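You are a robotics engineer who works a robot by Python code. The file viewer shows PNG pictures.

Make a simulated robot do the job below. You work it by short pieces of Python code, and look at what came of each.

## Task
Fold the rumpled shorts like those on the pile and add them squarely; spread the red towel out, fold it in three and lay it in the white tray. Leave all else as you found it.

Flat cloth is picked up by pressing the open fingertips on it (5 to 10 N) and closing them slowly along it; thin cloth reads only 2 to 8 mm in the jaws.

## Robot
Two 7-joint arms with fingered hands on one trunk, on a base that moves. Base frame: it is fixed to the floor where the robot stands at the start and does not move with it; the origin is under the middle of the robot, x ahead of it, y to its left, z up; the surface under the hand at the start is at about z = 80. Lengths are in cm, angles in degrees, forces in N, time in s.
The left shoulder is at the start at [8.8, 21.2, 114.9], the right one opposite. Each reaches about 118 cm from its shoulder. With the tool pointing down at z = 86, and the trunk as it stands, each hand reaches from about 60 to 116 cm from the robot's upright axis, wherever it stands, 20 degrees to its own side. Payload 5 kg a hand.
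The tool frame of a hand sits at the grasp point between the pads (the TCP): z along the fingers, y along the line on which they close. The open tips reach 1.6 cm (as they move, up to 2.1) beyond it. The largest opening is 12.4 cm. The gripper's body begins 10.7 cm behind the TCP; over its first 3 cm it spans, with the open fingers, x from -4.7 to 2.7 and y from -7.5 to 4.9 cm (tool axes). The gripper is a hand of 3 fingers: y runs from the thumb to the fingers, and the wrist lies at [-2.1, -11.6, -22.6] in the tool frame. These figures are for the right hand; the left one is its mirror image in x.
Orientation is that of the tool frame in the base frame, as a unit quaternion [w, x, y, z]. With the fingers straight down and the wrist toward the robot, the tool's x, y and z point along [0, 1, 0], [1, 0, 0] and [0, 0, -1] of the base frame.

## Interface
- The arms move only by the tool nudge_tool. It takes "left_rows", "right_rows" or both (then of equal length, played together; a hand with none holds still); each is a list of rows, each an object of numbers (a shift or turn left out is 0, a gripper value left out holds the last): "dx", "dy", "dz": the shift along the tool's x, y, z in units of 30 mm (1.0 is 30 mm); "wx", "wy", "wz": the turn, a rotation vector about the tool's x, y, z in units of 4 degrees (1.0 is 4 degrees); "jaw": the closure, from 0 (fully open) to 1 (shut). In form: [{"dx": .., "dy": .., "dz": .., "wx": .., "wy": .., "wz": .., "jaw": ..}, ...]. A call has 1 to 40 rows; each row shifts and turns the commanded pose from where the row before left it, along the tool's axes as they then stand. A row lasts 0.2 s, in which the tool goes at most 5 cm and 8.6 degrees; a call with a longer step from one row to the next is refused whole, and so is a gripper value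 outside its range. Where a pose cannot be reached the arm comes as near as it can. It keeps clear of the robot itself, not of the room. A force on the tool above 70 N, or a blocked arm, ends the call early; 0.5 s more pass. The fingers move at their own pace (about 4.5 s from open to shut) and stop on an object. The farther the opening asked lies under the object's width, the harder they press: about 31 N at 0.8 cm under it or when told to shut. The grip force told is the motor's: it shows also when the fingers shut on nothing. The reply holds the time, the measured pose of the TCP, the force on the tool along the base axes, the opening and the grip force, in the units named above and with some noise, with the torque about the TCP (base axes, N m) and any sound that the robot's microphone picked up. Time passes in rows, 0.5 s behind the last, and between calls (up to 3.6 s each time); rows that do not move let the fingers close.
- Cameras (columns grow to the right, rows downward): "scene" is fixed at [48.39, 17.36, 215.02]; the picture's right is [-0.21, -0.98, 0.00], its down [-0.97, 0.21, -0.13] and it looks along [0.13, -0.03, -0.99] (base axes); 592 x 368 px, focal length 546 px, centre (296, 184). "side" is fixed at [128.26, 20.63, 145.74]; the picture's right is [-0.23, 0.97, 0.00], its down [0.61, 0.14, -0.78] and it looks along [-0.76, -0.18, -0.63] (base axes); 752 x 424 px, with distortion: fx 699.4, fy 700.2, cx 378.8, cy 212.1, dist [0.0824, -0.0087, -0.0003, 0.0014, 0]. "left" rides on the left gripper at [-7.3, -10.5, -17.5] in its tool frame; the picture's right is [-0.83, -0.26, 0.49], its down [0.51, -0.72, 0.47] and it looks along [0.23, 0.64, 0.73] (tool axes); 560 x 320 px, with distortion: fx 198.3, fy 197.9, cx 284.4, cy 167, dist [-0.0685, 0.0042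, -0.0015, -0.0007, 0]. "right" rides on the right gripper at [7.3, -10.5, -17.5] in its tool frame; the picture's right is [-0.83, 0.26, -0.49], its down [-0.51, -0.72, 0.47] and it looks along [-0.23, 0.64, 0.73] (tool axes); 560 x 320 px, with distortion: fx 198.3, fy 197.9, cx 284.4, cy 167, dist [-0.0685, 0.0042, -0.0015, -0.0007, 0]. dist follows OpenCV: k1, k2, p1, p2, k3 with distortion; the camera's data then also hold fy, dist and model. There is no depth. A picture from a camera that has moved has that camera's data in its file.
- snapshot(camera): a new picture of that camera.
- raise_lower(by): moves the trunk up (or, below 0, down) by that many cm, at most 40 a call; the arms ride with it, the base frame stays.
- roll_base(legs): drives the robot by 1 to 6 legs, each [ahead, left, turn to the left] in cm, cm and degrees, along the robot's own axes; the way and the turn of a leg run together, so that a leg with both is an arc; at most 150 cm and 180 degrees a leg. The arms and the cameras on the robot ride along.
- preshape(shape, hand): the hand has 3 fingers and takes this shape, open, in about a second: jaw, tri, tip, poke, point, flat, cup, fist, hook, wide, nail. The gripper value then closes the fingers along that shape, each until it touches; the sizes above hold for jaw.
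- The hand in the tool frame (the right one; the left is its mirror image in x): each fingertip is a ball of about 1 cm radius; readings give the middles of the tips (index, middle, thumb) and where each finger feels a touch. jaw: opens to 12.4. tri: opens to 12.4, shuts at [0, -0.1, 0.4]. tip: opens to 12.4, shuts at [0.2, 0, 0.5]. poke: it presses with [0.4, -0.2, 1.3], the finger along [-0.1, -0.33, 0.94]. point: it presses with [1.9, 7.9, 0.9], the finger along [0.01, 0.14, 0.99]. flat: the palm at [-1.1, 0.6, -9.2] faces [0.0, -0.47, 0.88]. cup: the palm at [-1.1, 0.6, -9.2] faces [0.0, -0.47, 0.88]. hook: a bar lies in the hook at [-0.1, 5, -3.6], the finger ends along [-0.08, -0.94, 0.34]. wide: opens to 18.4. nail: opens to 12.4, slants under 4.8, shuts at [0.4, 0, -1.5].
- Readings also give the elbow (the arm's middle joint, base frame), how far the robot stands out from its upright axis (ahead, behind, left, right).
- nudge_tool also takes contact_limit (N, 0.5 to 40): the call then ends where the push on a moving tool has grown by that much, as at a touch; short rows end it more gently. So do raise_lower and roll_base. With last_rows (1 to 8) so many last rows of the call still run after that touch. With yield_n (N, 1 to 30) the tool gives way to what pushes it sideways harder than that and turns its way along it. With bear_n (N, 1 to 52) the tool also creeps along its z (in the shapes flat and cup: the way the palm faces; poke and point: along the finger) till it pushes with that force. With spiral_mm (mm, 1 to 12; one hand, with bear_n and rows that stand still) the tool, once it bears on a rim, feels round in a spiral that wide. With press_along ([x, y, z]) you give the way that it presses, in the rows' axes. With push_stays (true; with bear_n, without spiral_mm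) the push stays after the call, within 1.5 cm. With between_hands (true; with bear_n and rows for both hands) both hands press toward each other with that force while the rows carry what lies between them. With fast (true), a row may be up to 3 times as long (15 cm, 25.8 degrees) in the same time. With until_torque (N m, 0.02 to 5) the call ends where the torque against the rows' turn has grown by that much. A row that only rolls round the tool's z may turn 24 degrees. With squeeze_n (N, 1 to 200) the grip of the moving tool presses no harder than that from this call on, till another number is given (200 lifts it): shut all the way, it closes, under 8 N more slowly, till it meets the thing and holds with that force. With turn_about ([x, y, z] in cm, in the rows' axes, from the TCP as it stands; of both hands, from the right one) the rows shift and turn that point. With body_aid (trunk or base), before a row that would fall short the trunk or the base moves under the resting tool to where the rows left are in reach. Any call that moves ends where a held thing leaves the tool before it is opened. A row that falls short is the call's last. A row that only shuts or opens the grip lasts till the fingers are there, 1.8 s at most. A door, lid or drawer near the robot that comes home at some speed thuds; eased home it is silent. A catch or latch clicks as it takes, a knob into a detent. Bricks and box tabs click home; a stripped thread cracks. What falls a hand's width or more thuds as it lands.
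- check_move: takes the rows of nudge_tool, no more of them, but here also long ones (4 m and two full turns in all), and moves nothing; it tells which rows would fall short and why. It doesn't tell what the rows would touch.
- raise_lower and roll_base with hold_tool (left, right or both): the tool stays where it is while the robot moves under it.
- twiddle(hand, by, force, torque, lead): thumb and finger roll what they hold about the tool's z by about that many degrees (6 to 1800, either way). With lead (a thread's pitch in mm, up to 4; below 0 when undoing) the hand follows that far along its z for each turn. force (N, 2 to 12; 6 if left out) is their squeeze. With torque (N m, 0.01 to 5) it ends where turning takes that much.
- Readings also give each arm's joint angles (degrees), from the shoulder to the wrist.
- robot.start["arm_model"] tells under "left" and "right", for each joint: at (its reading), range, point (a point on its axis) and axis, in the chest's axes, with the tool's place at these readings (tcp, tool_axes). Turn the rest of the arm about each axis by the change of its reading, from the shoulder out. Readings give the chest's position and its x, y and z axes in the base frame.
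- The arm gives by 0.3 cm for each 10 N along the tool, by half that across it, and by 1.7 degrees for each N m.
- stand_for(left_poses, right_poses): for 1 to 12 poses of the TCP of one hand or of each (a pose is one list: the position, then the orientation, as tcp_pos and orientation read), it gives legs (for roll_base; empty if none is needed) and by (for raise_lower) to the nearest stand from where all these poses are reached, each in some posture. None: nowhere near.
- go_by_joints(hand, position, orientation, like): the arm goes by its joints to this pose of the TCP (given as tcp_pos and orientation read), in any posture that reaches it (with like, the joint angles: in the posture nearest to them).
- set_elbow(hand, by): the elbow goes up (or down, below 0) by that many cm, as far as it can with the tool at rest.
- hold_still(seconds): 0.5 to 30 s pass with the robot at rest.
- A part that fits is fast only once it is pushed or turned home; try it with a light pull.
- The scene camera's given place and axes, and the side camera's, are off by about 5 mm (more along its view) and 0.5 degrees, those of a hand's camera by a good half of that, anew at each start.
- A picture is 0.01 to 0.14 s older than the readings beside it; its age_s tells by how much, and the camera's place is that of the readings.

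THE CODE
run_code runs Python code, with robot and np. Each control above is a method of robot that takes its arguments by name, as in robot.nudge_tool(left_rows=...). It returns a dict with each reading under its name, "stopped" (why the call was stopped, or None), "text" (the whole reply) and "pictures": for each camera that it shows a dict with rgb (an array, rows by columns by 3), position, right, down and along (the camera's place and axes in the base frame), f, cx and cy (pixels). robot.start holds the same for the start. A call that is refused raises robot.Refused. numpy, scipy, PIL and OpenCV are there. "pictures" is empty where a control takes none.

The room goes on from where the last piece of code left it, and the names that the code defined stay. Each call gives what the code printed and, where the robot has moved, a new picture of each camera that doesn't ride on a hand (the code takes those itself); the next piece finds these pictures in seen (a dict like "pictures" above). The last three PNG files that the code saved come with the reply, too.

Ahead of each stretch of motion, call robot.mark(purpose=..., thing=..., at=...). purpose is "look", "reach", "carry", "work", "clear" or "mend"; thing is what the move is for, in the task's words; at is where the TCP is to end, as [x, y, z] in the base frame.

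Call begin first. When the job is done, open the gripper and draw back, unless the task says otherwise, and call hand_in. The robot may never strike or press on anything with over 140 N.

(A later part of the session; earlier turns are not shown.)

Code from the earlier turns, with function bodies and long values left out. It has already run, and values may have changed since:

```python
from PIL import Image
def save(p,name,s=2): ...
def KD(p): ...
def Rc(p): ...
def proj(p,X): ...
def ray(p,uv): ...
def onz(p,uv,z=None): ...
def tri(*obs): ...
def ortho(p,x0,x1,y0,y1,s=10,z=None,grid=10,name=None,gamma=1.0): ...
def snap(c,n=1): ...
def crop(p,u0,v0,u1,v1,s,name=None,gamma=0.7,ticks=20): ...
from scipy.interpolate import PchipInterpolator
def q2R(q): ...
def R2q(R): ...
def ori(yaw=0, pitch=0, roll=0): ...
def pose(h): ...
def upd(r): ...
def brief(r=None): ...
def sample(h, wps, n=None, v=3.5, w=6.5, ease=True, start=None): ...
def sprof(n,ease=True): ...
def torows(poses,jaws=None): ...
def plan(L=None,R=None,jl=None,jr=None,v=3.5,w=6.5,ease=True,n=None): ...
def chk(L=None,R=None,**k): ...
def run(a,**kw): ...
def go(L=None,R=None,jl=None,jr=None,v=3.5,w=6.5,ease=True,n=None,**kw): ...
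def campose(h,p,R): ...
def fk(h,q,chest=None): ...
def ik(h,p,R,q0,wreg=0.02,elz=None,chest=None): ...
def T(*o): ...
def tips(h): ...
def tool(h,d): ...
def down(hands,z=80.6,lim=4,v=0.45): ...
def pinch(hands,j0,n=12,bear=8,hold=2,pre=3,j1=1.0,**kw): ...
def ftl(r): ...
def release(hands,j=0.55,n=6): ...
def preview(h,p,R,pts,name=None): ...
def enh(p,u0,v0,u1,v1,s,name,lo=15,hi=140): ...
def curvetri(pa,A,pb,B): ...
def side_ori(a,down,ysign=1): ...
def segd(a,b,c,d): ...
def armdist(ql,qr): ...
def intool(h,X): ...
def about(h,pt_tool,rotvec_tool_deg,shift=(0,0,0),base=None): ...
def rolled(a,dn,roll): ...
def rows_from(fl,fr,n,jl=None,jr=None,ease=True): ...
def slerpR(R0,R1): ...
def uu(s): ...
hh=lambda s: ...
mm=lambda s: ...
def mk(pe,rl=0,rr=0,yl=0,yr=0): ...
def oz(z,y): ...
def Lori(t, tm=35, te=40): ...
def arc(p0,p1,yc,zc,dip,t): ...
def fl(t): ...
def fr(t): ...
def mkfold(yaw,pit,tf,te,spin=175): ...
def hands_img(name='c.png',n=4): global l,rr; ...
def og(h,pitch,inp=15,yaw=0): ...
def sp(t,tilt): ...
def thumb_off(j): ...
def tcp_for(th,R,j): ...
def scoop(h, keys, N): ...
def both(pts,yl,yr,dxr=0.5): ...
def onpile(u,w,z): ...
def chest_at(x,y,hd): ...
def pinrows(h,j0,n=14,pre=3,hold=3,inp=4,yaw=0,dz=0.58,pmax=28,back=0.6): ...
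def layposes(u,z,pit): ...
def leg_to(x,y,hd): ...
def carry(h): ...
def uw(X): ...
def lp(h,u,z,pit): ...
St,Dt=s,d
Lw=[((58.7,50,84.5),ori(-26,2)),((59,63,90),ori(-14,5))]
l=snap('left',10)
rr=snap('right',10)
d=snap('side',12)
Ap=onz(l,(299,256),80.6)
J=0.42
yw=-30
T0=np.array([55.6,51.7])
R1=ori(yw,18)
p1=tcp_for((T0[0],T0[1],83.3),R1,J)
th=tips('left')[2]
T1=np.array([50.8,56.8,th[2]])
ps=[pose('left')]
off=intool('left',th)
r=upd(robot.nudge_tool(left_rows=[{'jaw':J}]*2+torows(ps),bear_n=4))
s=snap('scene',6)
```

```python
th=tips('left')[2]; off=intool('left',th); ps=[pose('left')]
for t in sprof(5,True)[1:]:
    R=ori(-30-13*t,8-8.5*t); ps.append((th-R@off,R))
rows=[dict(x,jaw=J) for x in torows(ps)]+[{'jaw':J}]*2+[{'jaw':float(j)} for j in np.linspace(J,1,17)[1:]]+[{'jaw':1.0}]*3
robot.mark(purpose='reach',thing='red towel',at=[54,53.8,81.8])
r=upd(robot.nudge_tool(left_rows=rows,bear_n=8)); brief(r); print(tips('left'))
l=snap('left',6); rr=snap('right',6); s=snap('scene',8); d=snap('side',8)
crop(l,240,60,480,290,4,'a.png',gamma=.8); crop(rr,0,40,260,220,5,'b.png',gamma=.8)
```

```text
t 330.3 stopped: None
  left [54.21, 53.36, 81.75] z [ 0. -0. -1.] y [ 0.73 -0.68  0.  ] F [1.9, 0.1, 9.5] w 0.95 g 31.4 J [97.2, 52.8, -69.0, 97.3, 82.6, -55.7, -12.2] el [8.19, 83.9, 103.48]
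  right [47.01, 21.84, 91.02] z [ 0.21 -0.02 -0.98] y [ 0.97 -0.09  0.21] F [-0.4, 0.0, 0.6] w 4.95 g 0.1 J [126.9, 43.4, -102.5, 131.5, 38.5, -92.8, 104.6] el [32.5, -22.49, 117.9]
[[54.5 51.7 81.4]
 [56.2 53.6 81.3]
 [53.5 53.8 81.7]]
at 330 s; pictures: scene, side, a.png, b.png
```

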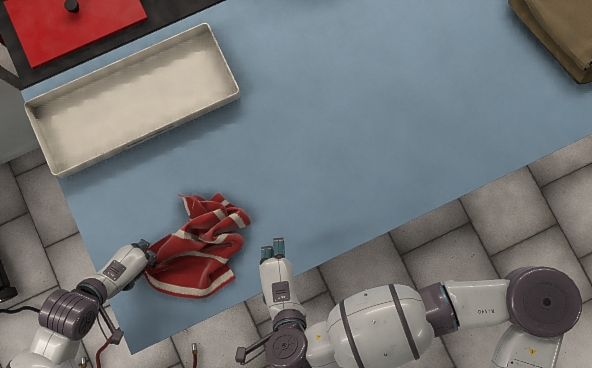

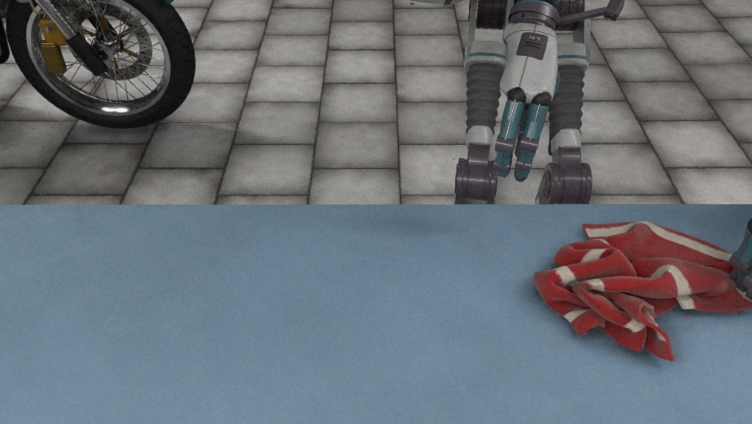

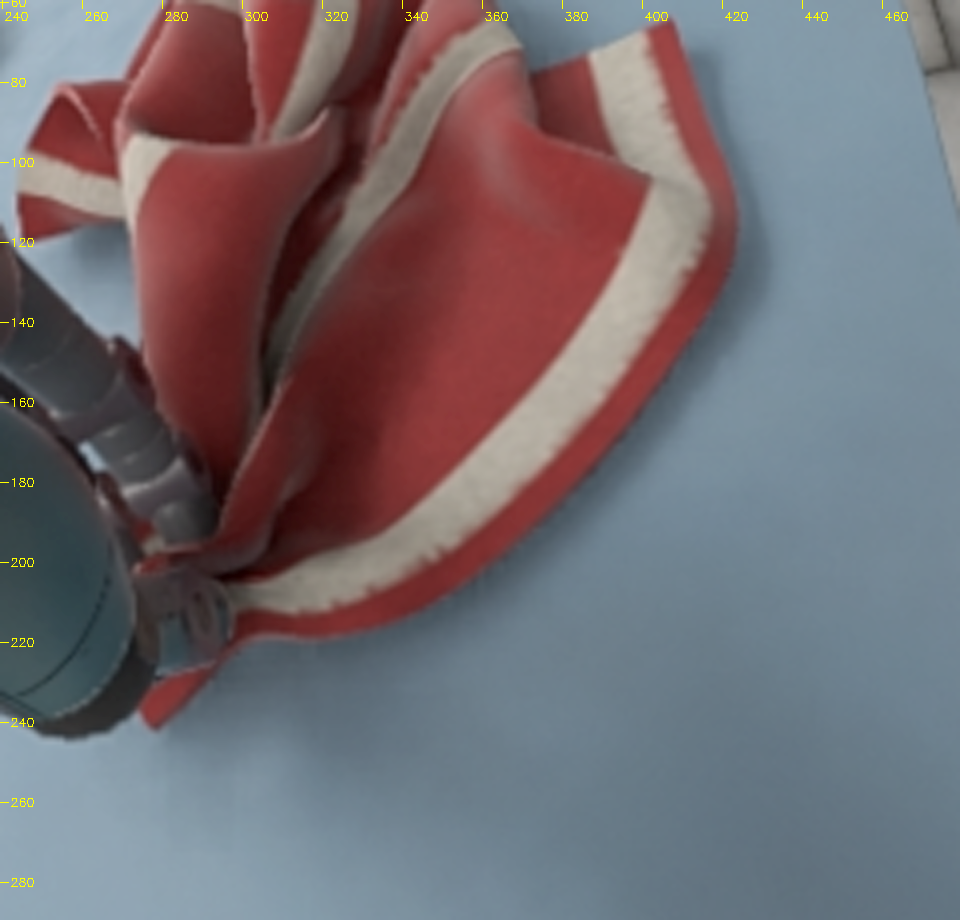

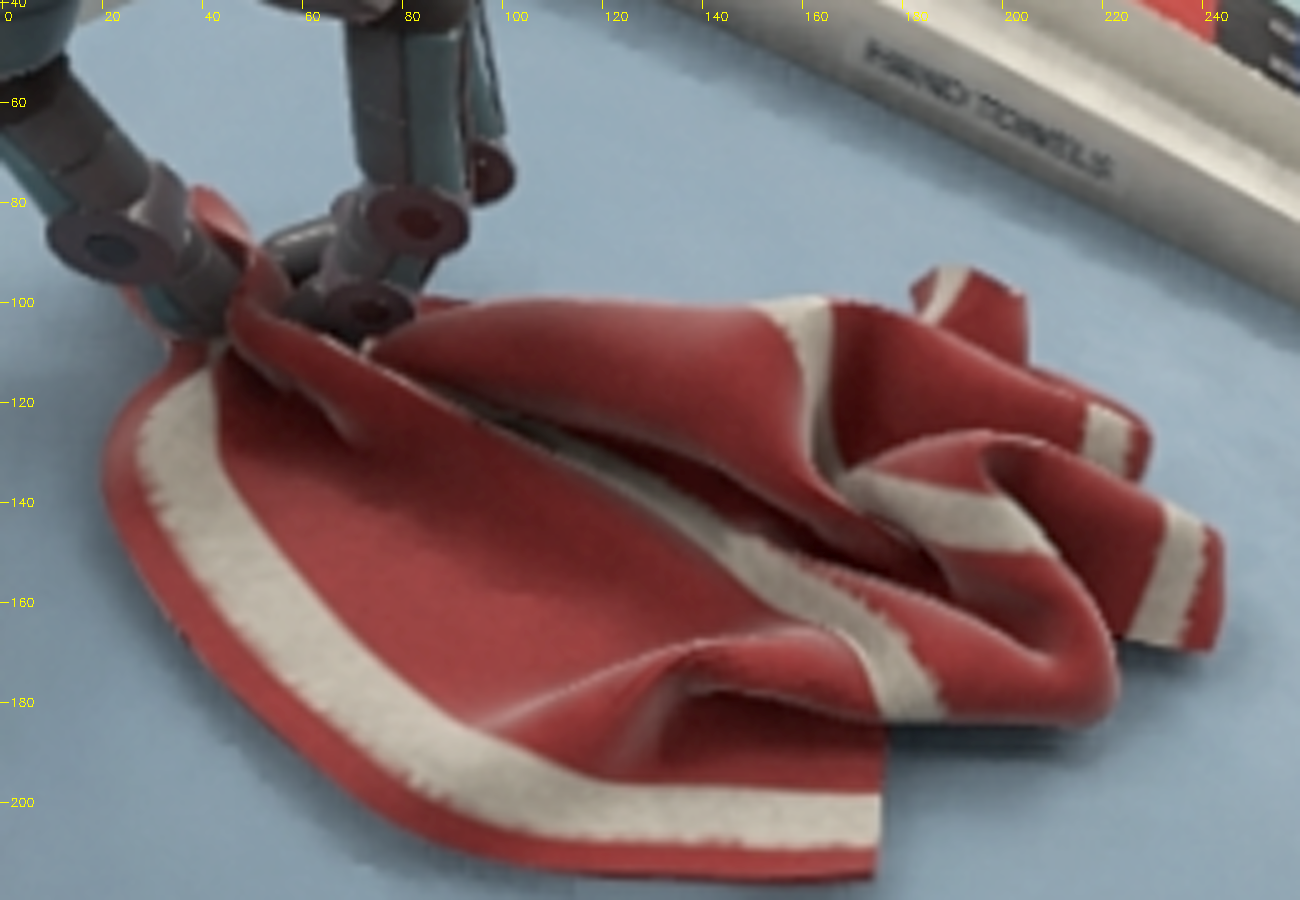

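```python
crop(s,168,184,228,228,16,'a.png',gamma=.7,ticks=10); crop(d,610,290,700,372,12,'b.png',gamma=.7,ticks=10); crop(l,235,70,285,130,14,'c.png',gamma=.7,ticks=10)
```

```text
at 330 s; pictures: a.png, b.png, c.png
```

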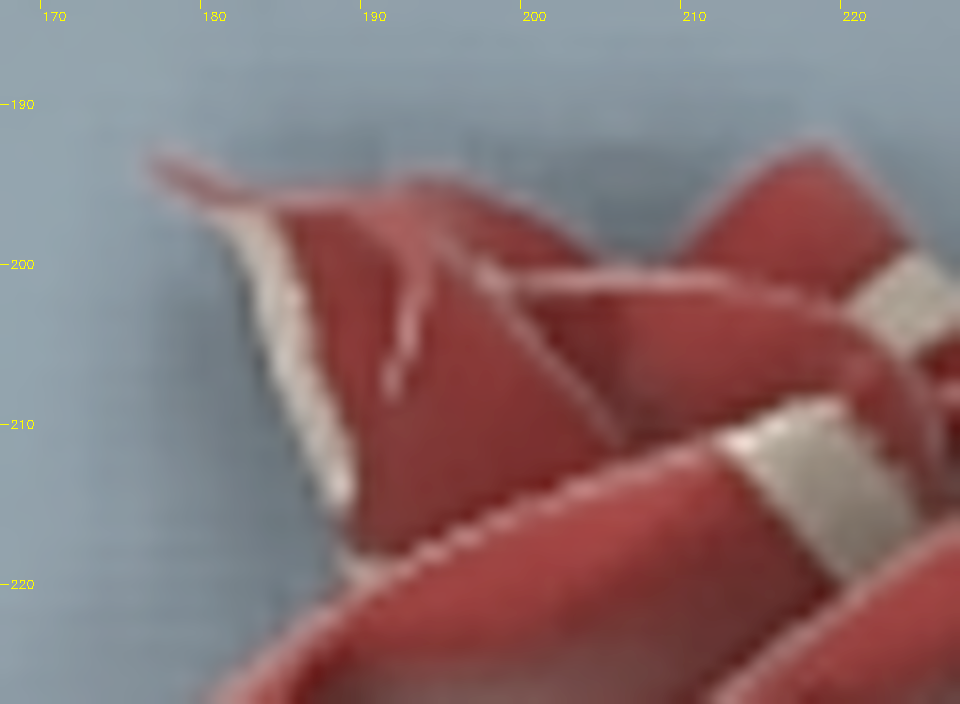

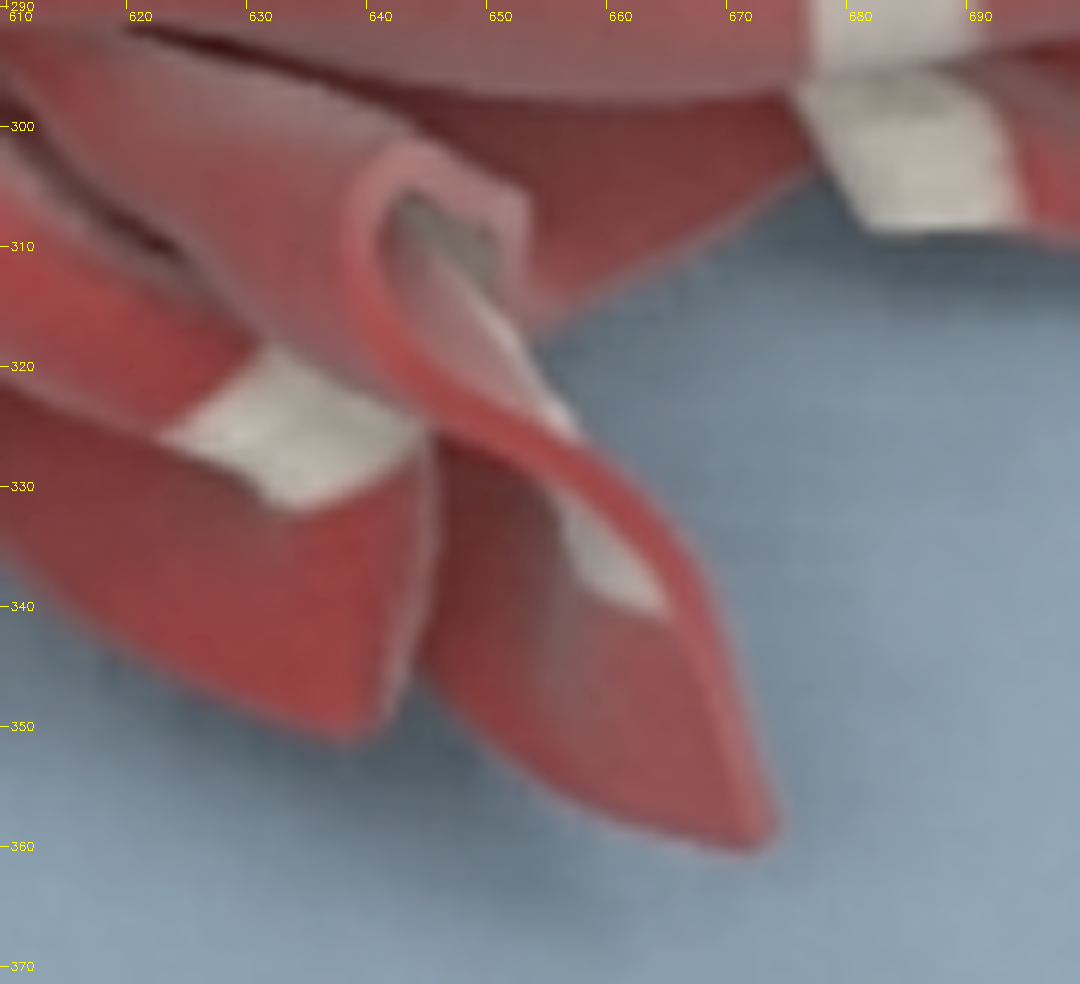

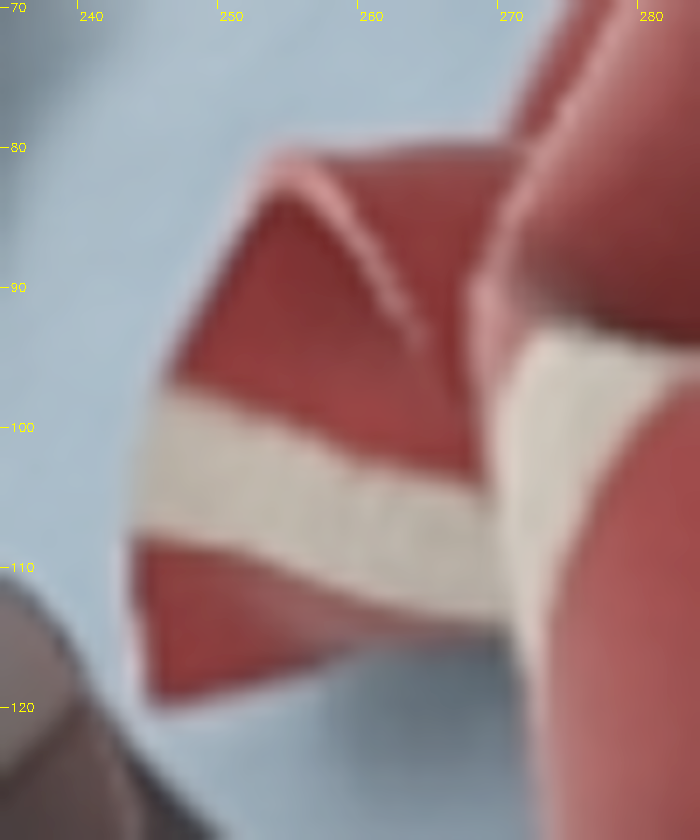

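```python
print('tip',T((s,(177,193.5)),(l,(245.5,120))),T((s,(177,193.5)),(d,(673,359)),(l,(245.5,120))))
print('stripe',T((s,(183.5,196)),(l,(244.5,102))),T((s,(183.5,196)),(d,(663,332))))
print('apex',T((s,(193.5,198)),(l,(255,81))),T((s,(193.5,199)),(d,(641,305))))
print('curl end',T((s,(192,207)),(l,(264,94))),T((s,(192,207)),(d,(652,306))))
print('stripe base',T((s,(188,212)),(l,(268,108))))
print('neighbour tip',T((s,(194,194.5)),(d,(639,350))),'its stripe',T((s,(199,201)),(d,(640,325))))
Rc=ori(118,0)
print(ik('right',np.array([68,40,84.]),Rc,[110,5,-76,43,95,-54,-59]))
```

```text
tip (array([69. , 42.5, 81.8]), array([0.37, 0.37])) (array([69.3, 42.1, 81.5]), array([0.74, 0.63, 0.13]))
stripe (array([67.8, 40.7, 84.4]), array([0.18, 0.18])) (array([67.9, 40.4, 84. ]), array([0.51, 0.51]))
apex (array([66.4, 38. , 85.8]), array([0.49, 0.49])) (array([66.4, 37.8, 86.2]), array([0.59, 0.59]))
curl end (array([64.7, 39.2, 84.2]), array([0.31, 0.31])) (array([64.8, 39. , 84.8]), array([0.26, 0.26]))
stripe base (array([63.9, 40.6, 82.8]), array([0.25, 0.25]))
neighbour tip (array([68.3, 38.5, 80.7]), array([0.44, 0.44])) its stripe (array([66.2, 37.8, 82.7]), array([0.05, 0.05]))
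(array([111.,   7., -72.,  38., 107., -85., -82.]), 0.0, 0.0, array([ 38.,   7., 107.]))
at 330 s; pictures: none, as the robot has not moved
```

```python
Image.fromarray(np.hstack([ortho(p,36,60,24,48,28,z=80.5,grid=2,gamma=.8) for p in (rr,l)])).save('a.png')
for uv in [(60,258),(150,266),(240,272)]: print(onz(rr,uv,80.3).round(2))
crop(rr,0,230,280,290,5,'b.png',gamma=1)
```

```text
Traceback (most recent call last):
  File "code126", line 1, in <module>
    Image.fromarray(np.hstack([ortho(p,36,60,24,48,28,z=80.5,grid=2,gamma=.8) for p in (rr,l)])).save('a.png')
                               ~~~~~^^^^^^^^^^^^^^^^^^^^^^^^^^^^^^^^^^^^^^^^^
  File "code2", line 37, in ortho
    uv=proj(p,X).astype(np.float32)
       ~~~~^^^^^
  File "code2", line 10, in proj
    X=np.atleast_2d(np.array(X,float)); c=(X-p['position'])@Rc(p).T
                                                            ~~^^^
TypeError: 'numpy.ndarray' object is not callable
at 330 s; pictures: none, as the robot has not moved
```

```python
def Rc(p): return np.array([p['right'],p['down'],p['along']],float)
print(onz(St,(142,256),80.4))
Image.fromarray(np.hstack([ortho(p,36,60,24,48,28,z=80.5,grid=2,gamma=.8) for p in (rr,l)])).save('a.png')
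crop(rr,0,230,280,290,5,'b.png',gamma=1)
```

```text
[56.14364555 54.21725703 80.4       ]
at 330 s; pictures: a.png, b.png
```

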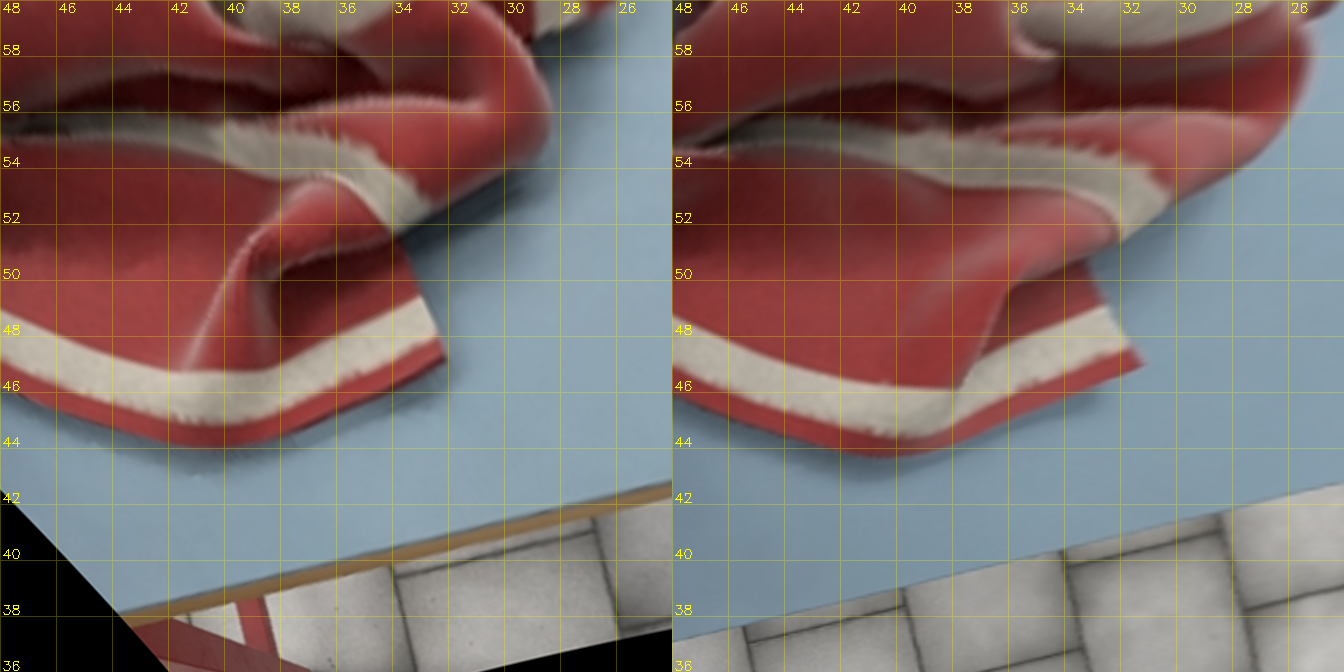

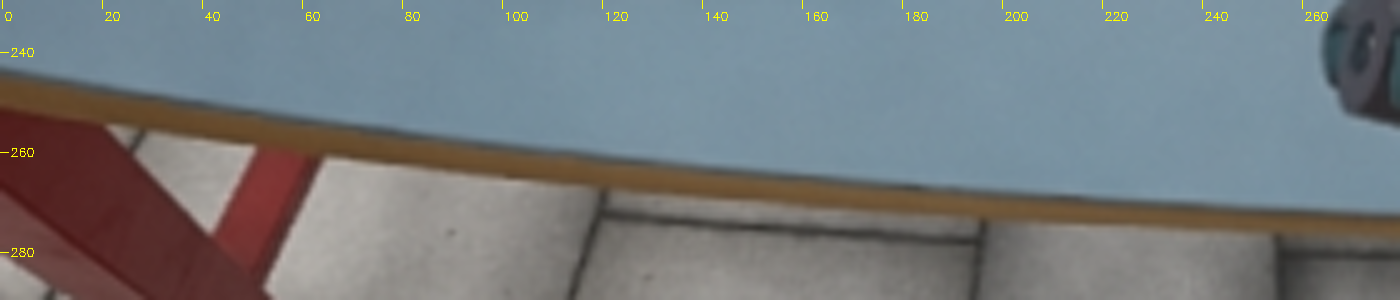

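```python
EN=np.array([np.cos(np.radians(13.1)),np.sin(np.radians(13.1)),0]); EL=np.array([-EN[1],EN[0],0]); E0=np.array([40.4,34,0])
def sdist(X): return float((np.array(X,float)*[1,1,0]-E0)@EN)
def foff(h,j): return np.array([-0.35 if h=='right' else 0.35,1.0+6.1*(1-j),0.5])
JB=.25; RB=ori(14,22); F0=np.array([48.4,35.4,84.0]); pB=F0-RB@foff('right',JB); print(pB,pB+RB@thumb_off(JB),sdist(pB+RB@thumb_off(JB)))
Rw=[(pB+[-1.5,-3,4.5],ori(10,20)),(pB,RB)]
r=chk(None,Rw,jr=JB,v=2.4)
robot.mark(purpose='reach',thing='red towel',at=[float(x) for x in pB.round(1)])
r=go(None,Rw,jr=JB,v=2.4); print(tips('right'),[sdist(t) for t in tips('right')])
rr=snap('right',5); l=snap('left',5)
crop(rr,150,110,380,300,5,'a.png',gamma=.8); crop(l,330,0,520,150,6,'b.png',gamma=.8)
```

```text
[43.11808063 34.44378436 82.37516017] [38.1761749  33.21162888 79.83203502] -2.344637551072194
every row is in reach
right fingertips at the last pose, as now bent (base frame): [[46.2, 36.1, 83.1], [46.8, 33.8, 83.2], [40.0, 33.7, 80.7]]
t 332.8 stopped: None
  left [54.16, 53.35, 81.79] z [-0.  0. -1.] y [ 0.73 -0.68 -0.  ] F [1.7, 0.8, 9.4] w 0.74 g 30.8 J [97.4, 52.7, -69.1, 97.2, 82.7, -56.2, -12.5] el [8.28, 83.78, 103.5]
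  right [43.07, 34.43, 82.4] z [ 0.36  0.09 -0.93] y [0.9  0.22 0.37] F [-0.6, -0.1, -0.1] w 9.25 g 0.1 J [119.5, 30.6, -111.8, 129.6, 14.5, -87.2, 107.1] el [36.69, -12.92, 112.17]
[[48.1 36.5 84. ]
 [48.7 34.2 84. ]
 [38.1 33.2 80. ]] [8.066243216640839, 8.129330789903506, -2.4214657706912996]
at 333 s; pictures: scene, side, a.png, b.png
```

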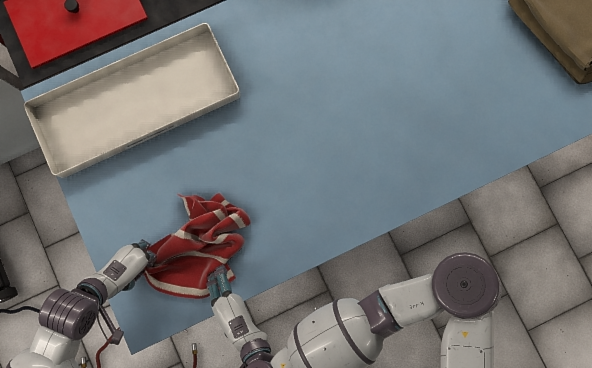

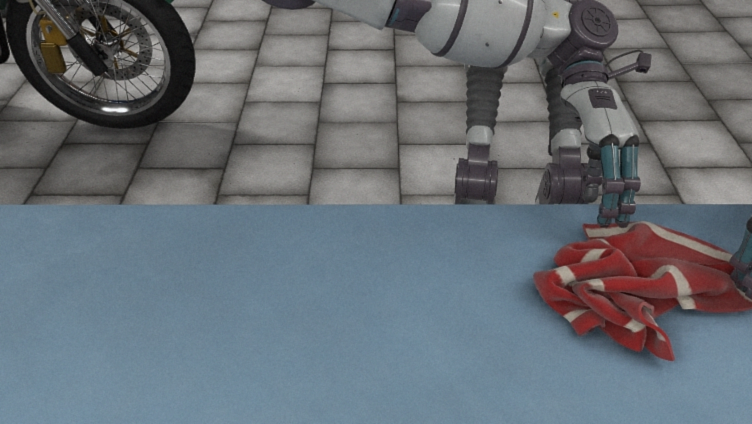

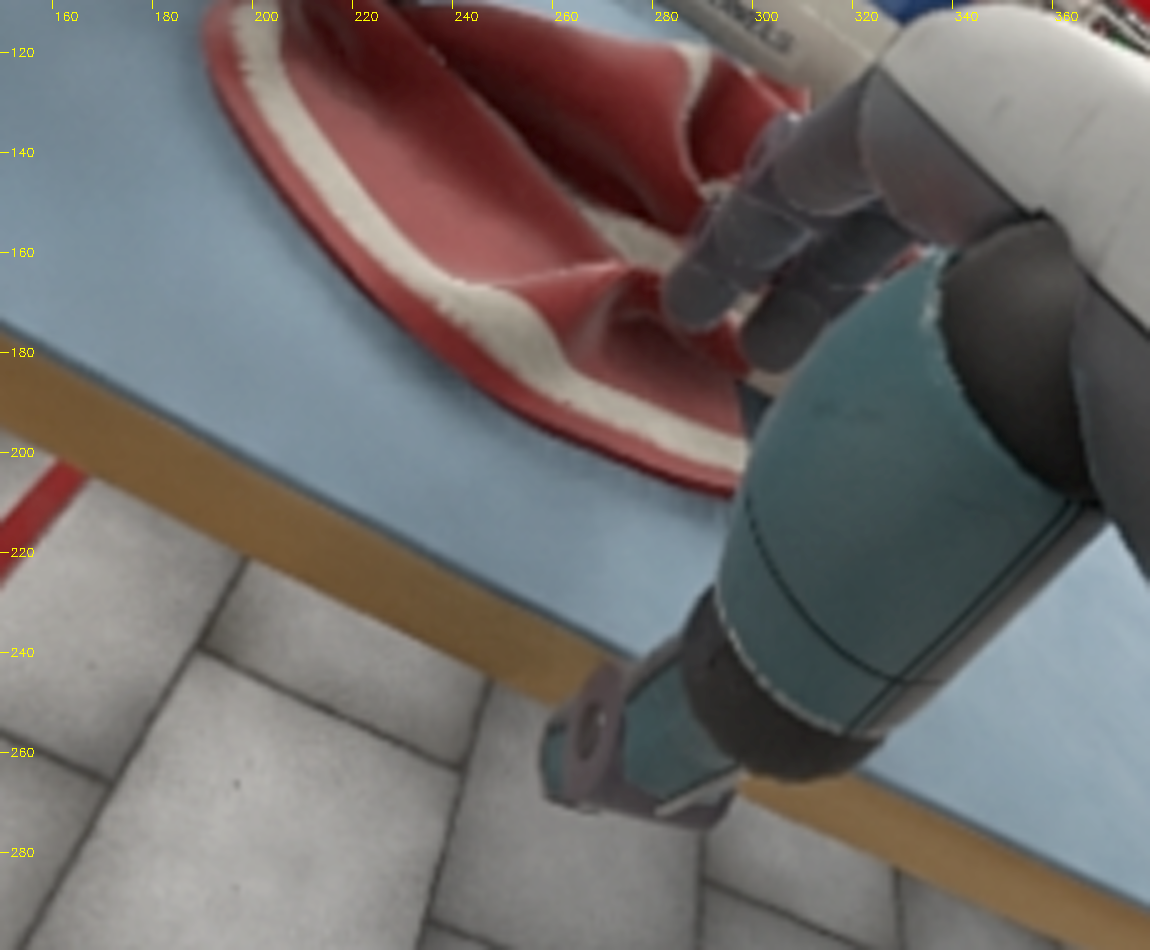

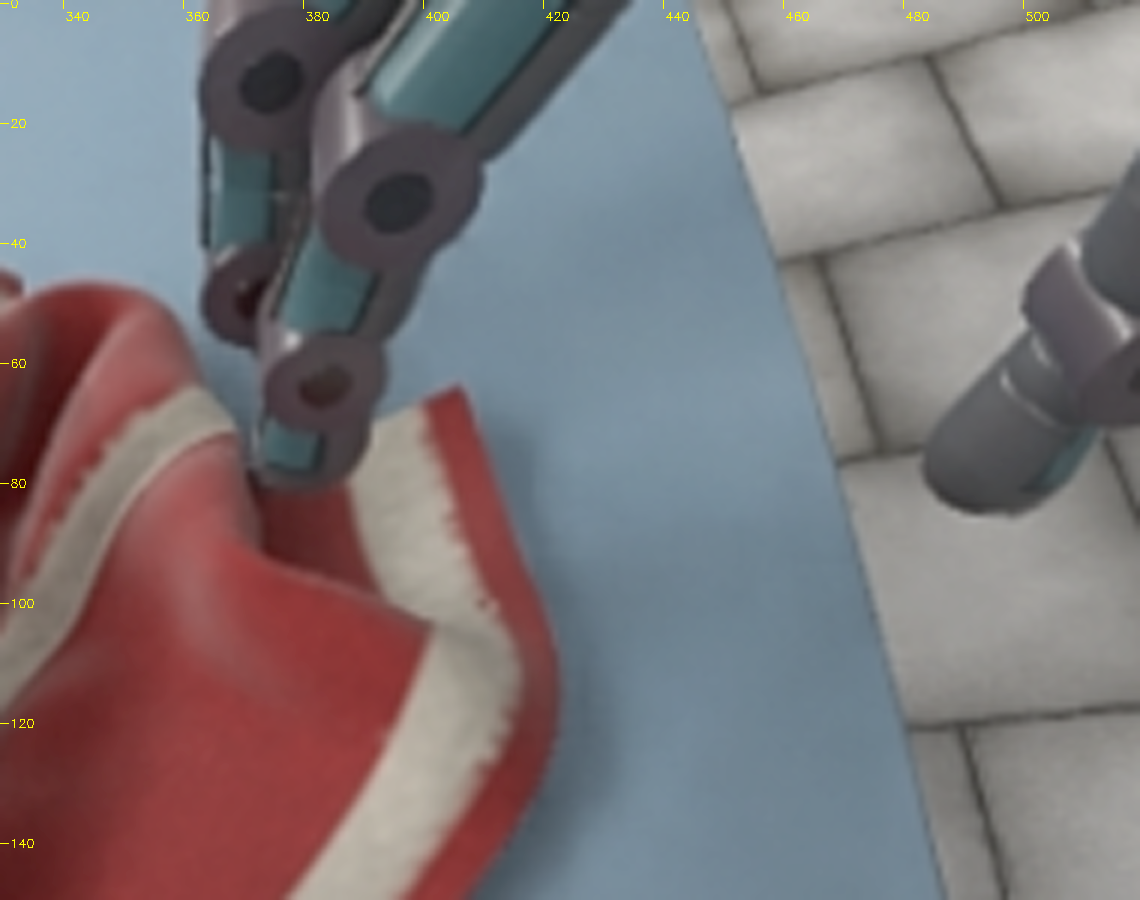

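```python
robot.mark(purpose='work',thing='red towel',at=[37.5,33,78])
r=down(['right'],z=pose('right')[0][2]-3.3)
def drag_rows(h,F1,yaw,p0,p1,n,inp=0):
    tp=tips(h); F=(tp[0]+tp[1])/2; off=intool(h,F); ps=[pose(h)]
    for t in sprof(n,True)[1:]:
        R=og(h,p0+(p1-p0)*t,inp,yaw); X=F+(np.r_[F1[:2],F[2]]-F)*t; ps.append((X-R@off,R))
    return torows(ps)
tp=tips('right'); F=(tp[0]+tp[1])/2; print(F)
F1=F-EN*(sdist(F)-0.6)
r=upd(robot.nudge_tool(right_rows=[{'jaw':JB}]*2+drag_rows('right',F1,14,22,40,9),bear_n=4)); brief(r); print(tips('right'),[sdist(t) for t in tips('right')])
rr=snap('right',5); l=snap('left',5)
crop(rr,150,110,380,300,5,'a.png',gamma=.8); crop(l,330,0,550,170,6,'b.png',gamma=.8)
```

```text
t 335.1 stopped: stopped in row 8 (right hand): the force on the tool changed by as much as was asked; the commanded pose now lies on the row's line, as far along as the tool got
  left [54.21, 53.32, 81.86] z [-0.  0. -1.] y [ 0.73 -0.68 -0.  ] F [0.2, -0.1, 3.5] w 0.74 g 31.6 J [97.2, 52.7, -69.0, 97.3, 82.6, -56.0, -12.4] el [8.3, 83.8, 103.6]
  right [43.14, 34.43, 79.82] z [ 0.36  0.09 -0.93] y [0.9  0.22 0.37] F [-0.1, 0.6, 2.1] w 9.29 g 0.1 J [117.0, 30.3, -113.0, 128.1, 11.1, -86.8, 107.9] el [36.61, -12.69, 110.39]
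[48.5  35.35 81.4 ]
t 337.8 stopped: None
  left [54.17, 53.29, 81.85] z [-0.  0. -1.] y [ 0.73 -0.68 -0.  ] F [0.0, -0.7, 3.6] w 0.74 g 30.8 J [97.2, 52.7, -69.1, 97.3, 82.6, -56.0, -12.4] el [8.3, 83.78, 103.5]
  right [37.22, 33.09, 77.73] z [ 0.64  0.16 -0.75] y [0.73 0.18 0.66] F [4.0, 3.3, 13.8] w 9.41 g 0.1 J [107.9, 26.9, -122.9, 132.1, -19.6, -104.6, 112.5] el [35.7, -10.49, 102.88]
[[41.7 35.  81.2]
 [42.2 32.8 81.2]
 [33.3 32.1 73.8]] [1.4928200648996264, 1.4811751721780706, -7.345866851811293]
at 338 s; pictures: scene, side, a.png, b.png
```

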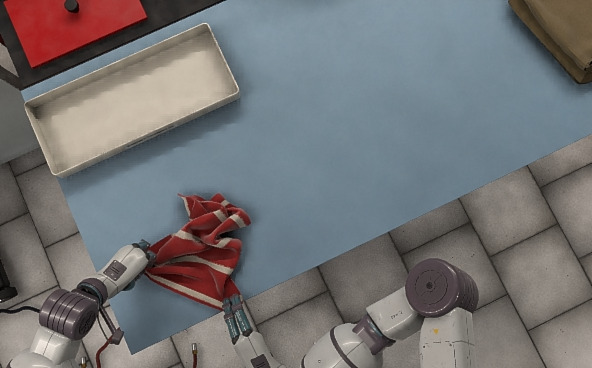

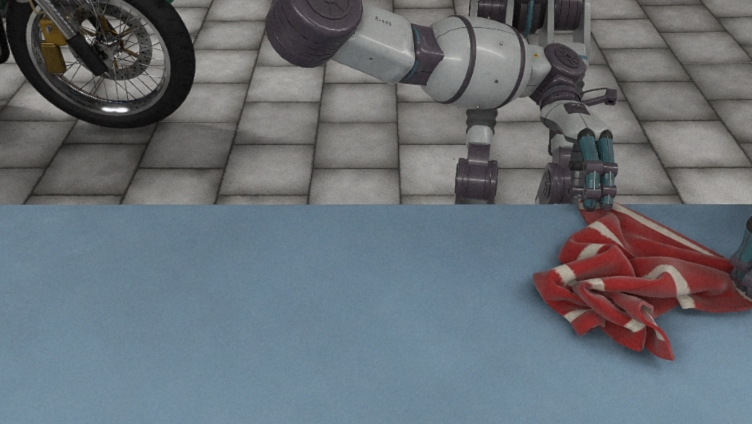

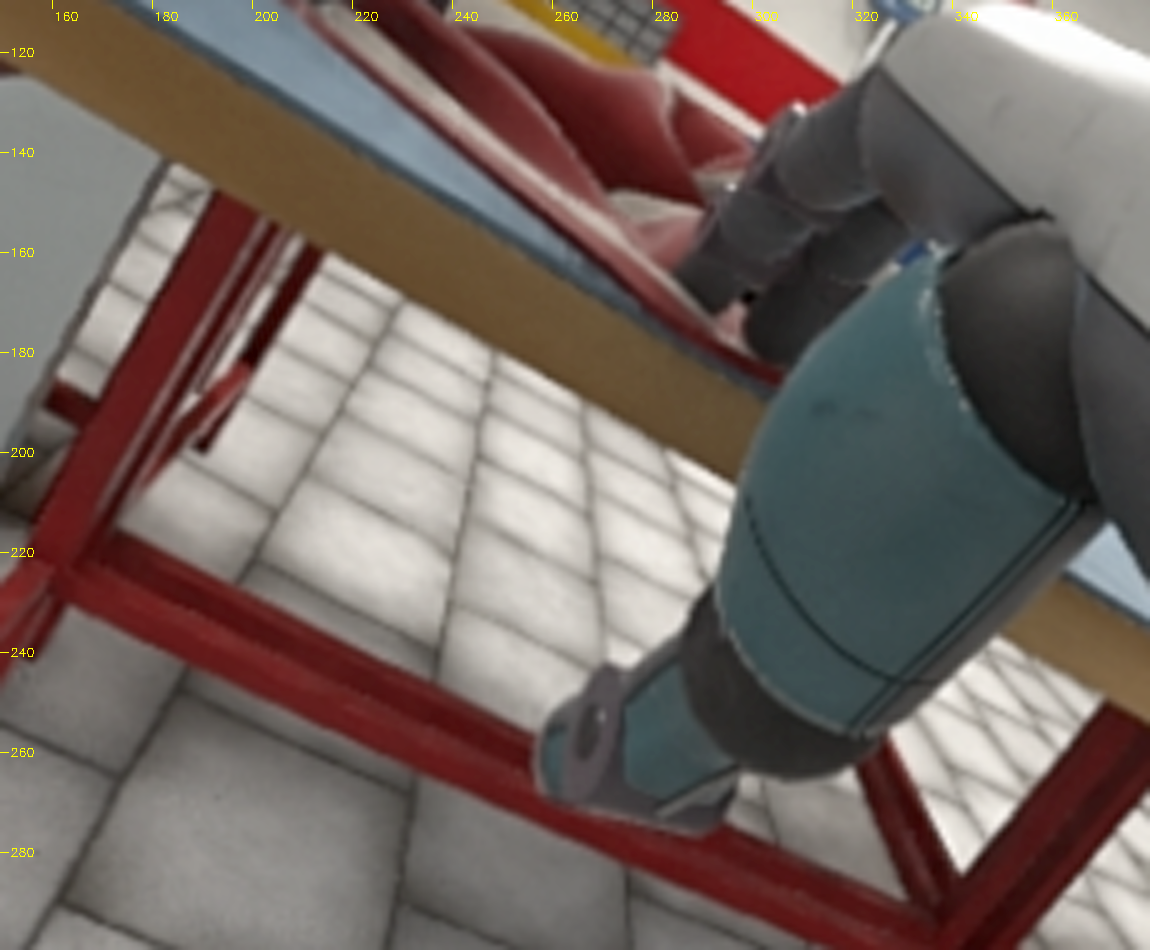

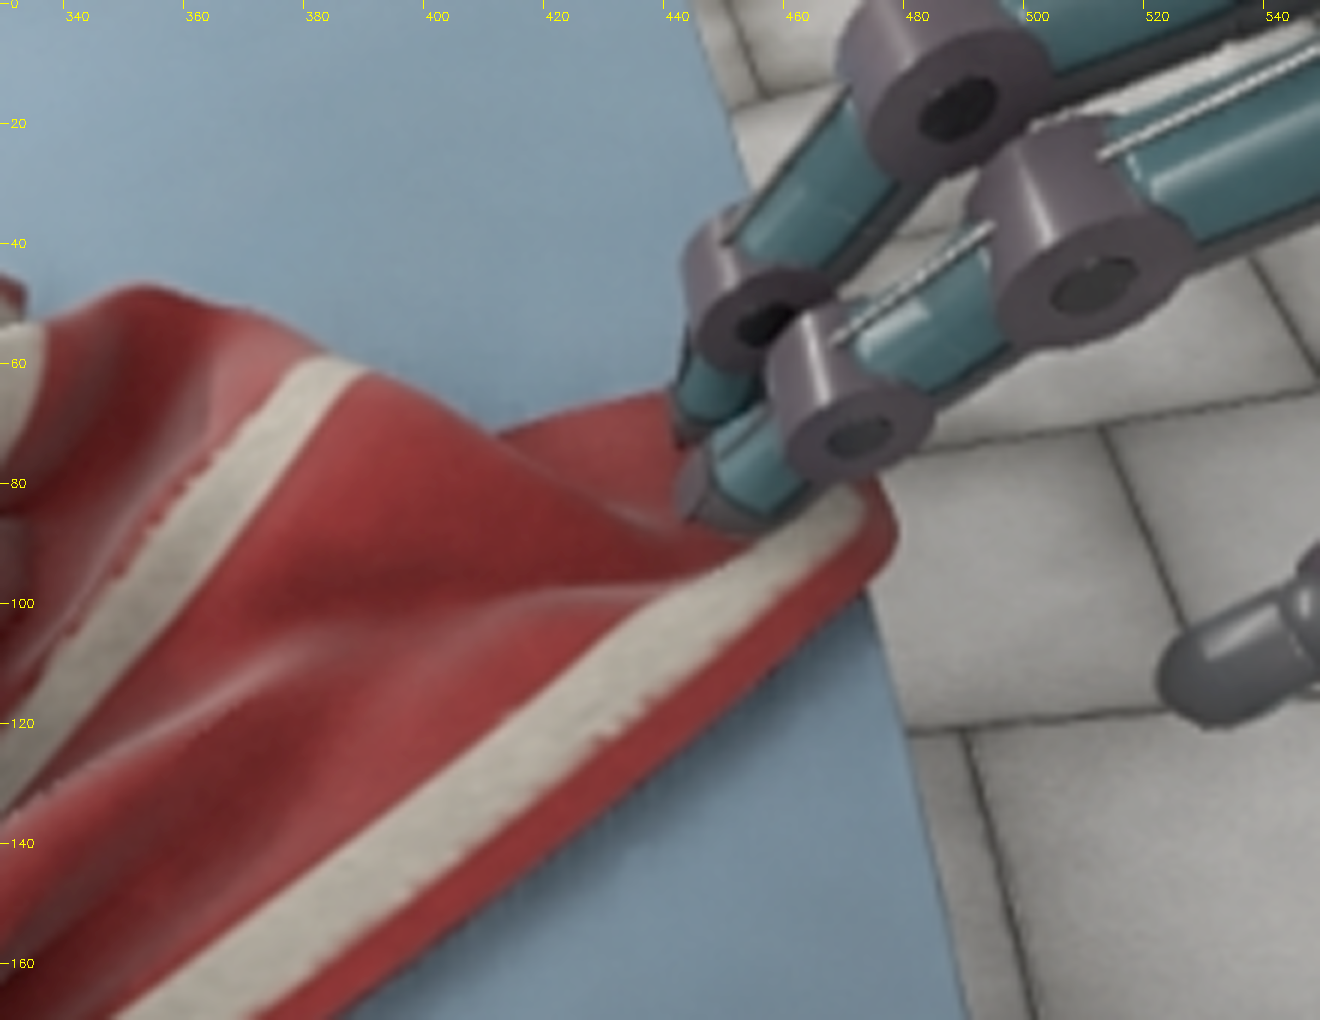

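```python
robot.mark(purpose='reach',thing='red towel',at=[39.5,33.5,80.5])
pL,RL0=pose('left'); pR,RR0=pose('right')
r=go([(pL+[-2.5,-2.5,2.0],None)],[(pR+[0,0,1.1],None),(pR+1.9*EN+[0,0,1.3],None)],v=1.0,n=5)
r=down(['right'],z=pose('right')[0][2]-1.8)
tp=tips('right'); F=(tp[0]+tp[1])/2; print(F,sdist(F))
rr=snap('right',5); l=snap('left',5)
crop(l,330,0,550,170,6,'b.png',gamma=.8)
def edge_scoop(h,yaw,j0,p0,n=18,inp=0,zpress=0.06,side=0):
    tp=tips(h); F=(tp[0]+tp[1])/2; s0=sdist(F); off0=intool(h,F)-foff(h,j0)
    ts=[0,.35,.62,.84,1]
    S=PchipInterpolator(ts,[s0,0.45*s0+0.3,0.3,-0.15,-0.55]); P=PchipInterpolator(ts,[p0,max(p0,52),62,58,52]); Jf=PchipInterpolator(ts,[j0,max(j0,.5),.74,.91,1])
    ps=[pose(h)]; js=[]
    for t in np.linspace(0,1,n+1)[1:]:
        R=og(h,float(P(t)),inp,yaw); j=float(min(1,Jf(t))); X=F+EN*(S(t)-s0)+EL*side*t-[0,0,zpress]; ps.append((X-R@(foff(h,j)+off0*(1-t)),R)); js.append(j)
    return torows(ps,js)+[{'jaw':1.0}]*3
a={'right_rows':edge_scoop('right',14,JB,40)}; print(robot.check_move(**a)['text'])
```

```text
t 339.4 stopped: None
  left [51.8, 50.88, 83.75] z [-0.  0. -1.] y [ 0.73 -0.68 -0.  ] F [0.2, 0.0, -0.3] w 0.67 g 31.1 J [97.7, 53.8, -68.9, 103.0, 80.2, -57.3, -6.8] el [7.69, 84.31, 104.2]
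  right [38.97, 33.5, 78.34] z [ 0.62  0.15 -0.77] y [0.74 0.19 0.64] F [-1.0, 0.9, 0.1] w 9.2 g 0.0 J [106.1, 29.1, -118.3, 131.2, -18.8, -100.9, 109.0] el [34.92, -12.19, 102.2]
t 340.5 stopped: stopped in row 3 (right hand): the force on the tool changed by as much as was asked; the commanded pose now lies on the row's line, as far along as the tool got
  left [51.79, 50.88, 83.76] z [-0.  0. -1.] y [ 0.73 -0.68 -0.  ] F [0.5, -0.1, -0.3] w 0.67 g 31.0 J [97.8, 53.8, -68.8, 103.0, 80.3, -57.4, -6.8] el [7.7, 84.3, 104.09]
  right [39.0, 33.49, 78.12] z [ 0.63  0.15 -0.76] y [0.74 0.19 0.64] F [0.2, 0.6, 2.1] w 9.25 g 0.1 J [106.3, 28.9, -118.6, 131.1, -18.9, -101.0, 109.3] el [34.99, -12.0, 102.09]
[43.55 34.35 81.35] 3.1473522545319113
every row is in reach
right fingertips at the last pose, as now bent (base frame): [[42.4, 35.5, 84.8], [43.0, 33.1, 84.9], [35.7, 32.8, 76.1]]
at 340 s; pictures: scene, side, b.png
```

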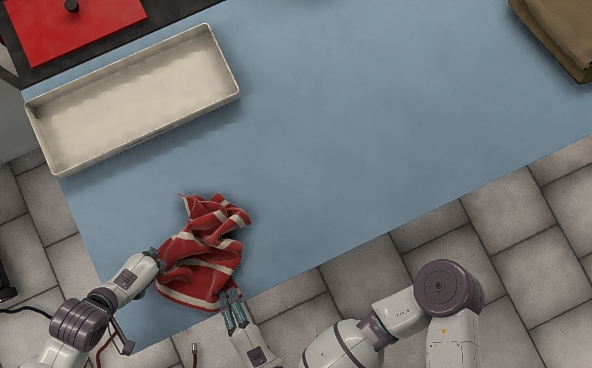

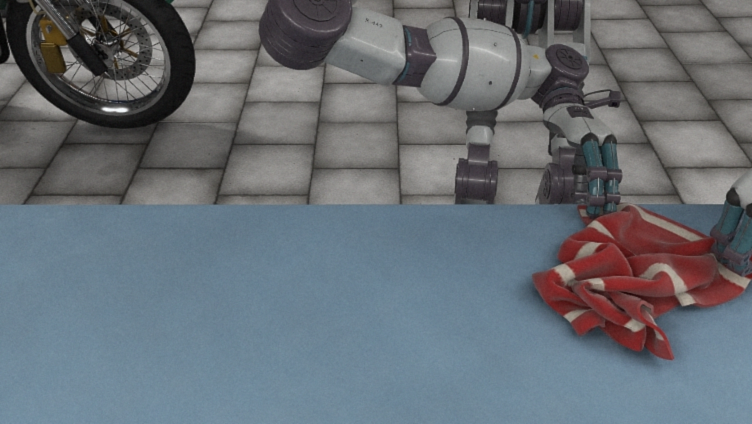

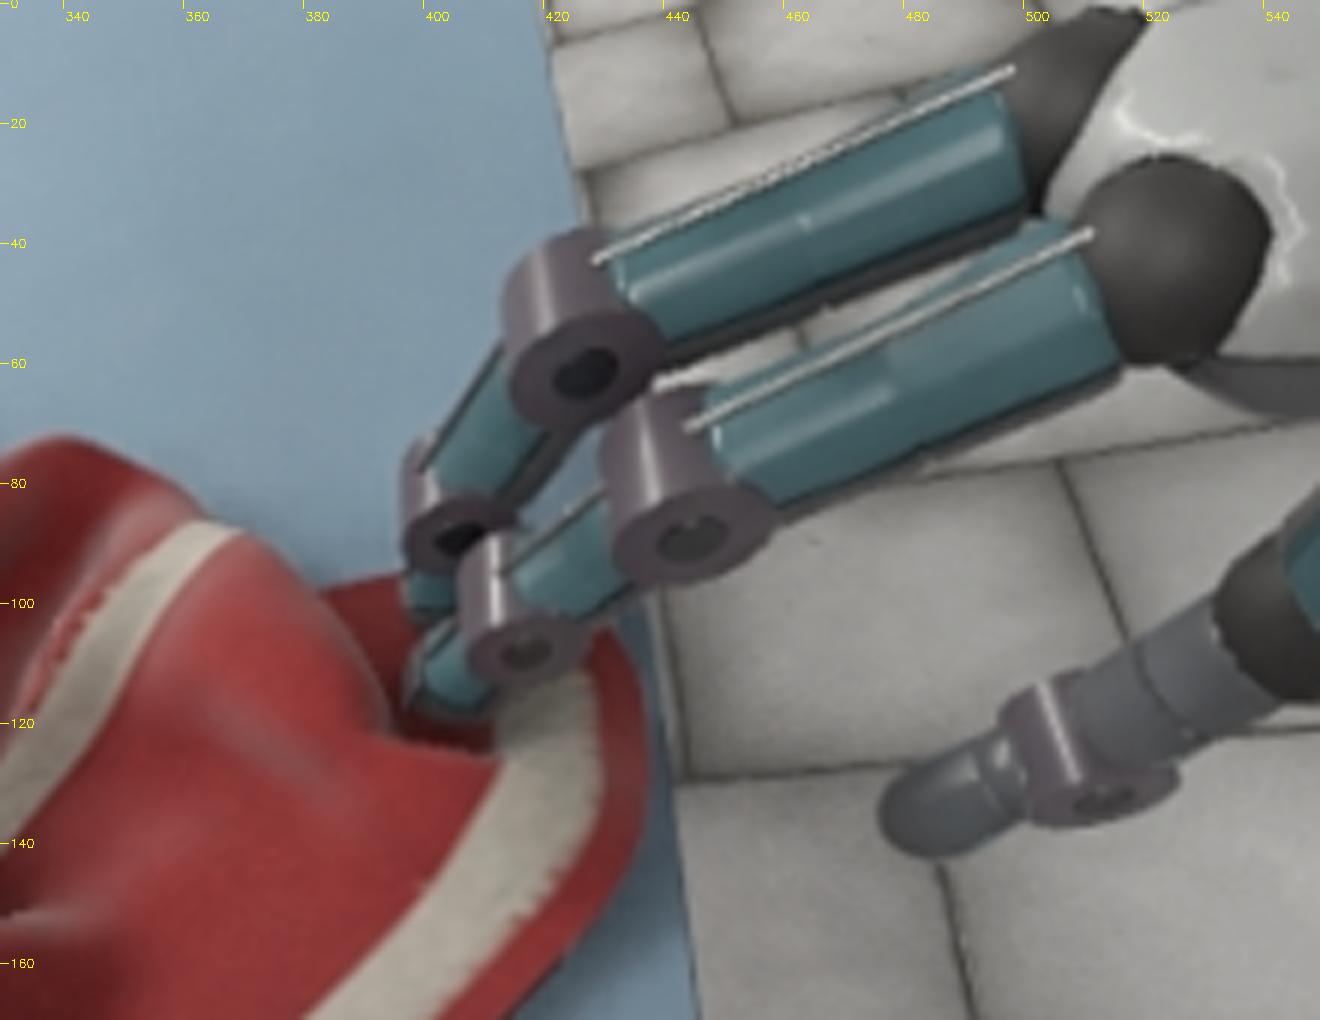

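```python
r=run(a); brief(r); print(tips('right'),[round(sdist(t),1) for t in tips('right')])
rr=snap('right',5); l=snap('left',5)
crop(rr,180,130,380,280,6,'a.png',gamma=.8); crop(l,330,20,550,190,6,'b.png',gamma=.8)
```

```text
t 345.0 stopped: None
  left [51.78, 50.87, 83.75] z [-0.  0. -1.] y [ 0.73 -0.68 -0.  ] F [0.4, -0.3, 0.0] w 0.67 g 30.9 J [97.7, 53.8, -68.8, 103.0, 80.2, -57.3, -6.8] el [7.69, 84.29, 104.2]
  right [38.82, 33.67, 80.88] z [ 0.76  0.19 -0.62] y [0.6  0.15 0.78] F [-0.8, 1.3, 2.3] w 0.0 g 31.1 J [90.3, 33.3, -106.2, 130.4, -40.4, -97.7, 96.4] el [29.3, -15.91, 92.89]
[[39.8 34.9 81.3]
 [40.  32.4 81.5]
 [38.6 33.5 80.1]] [-0.4, -0.8, -1.9]
at 345 s; pictures: scene, side, a.png, b.png
```

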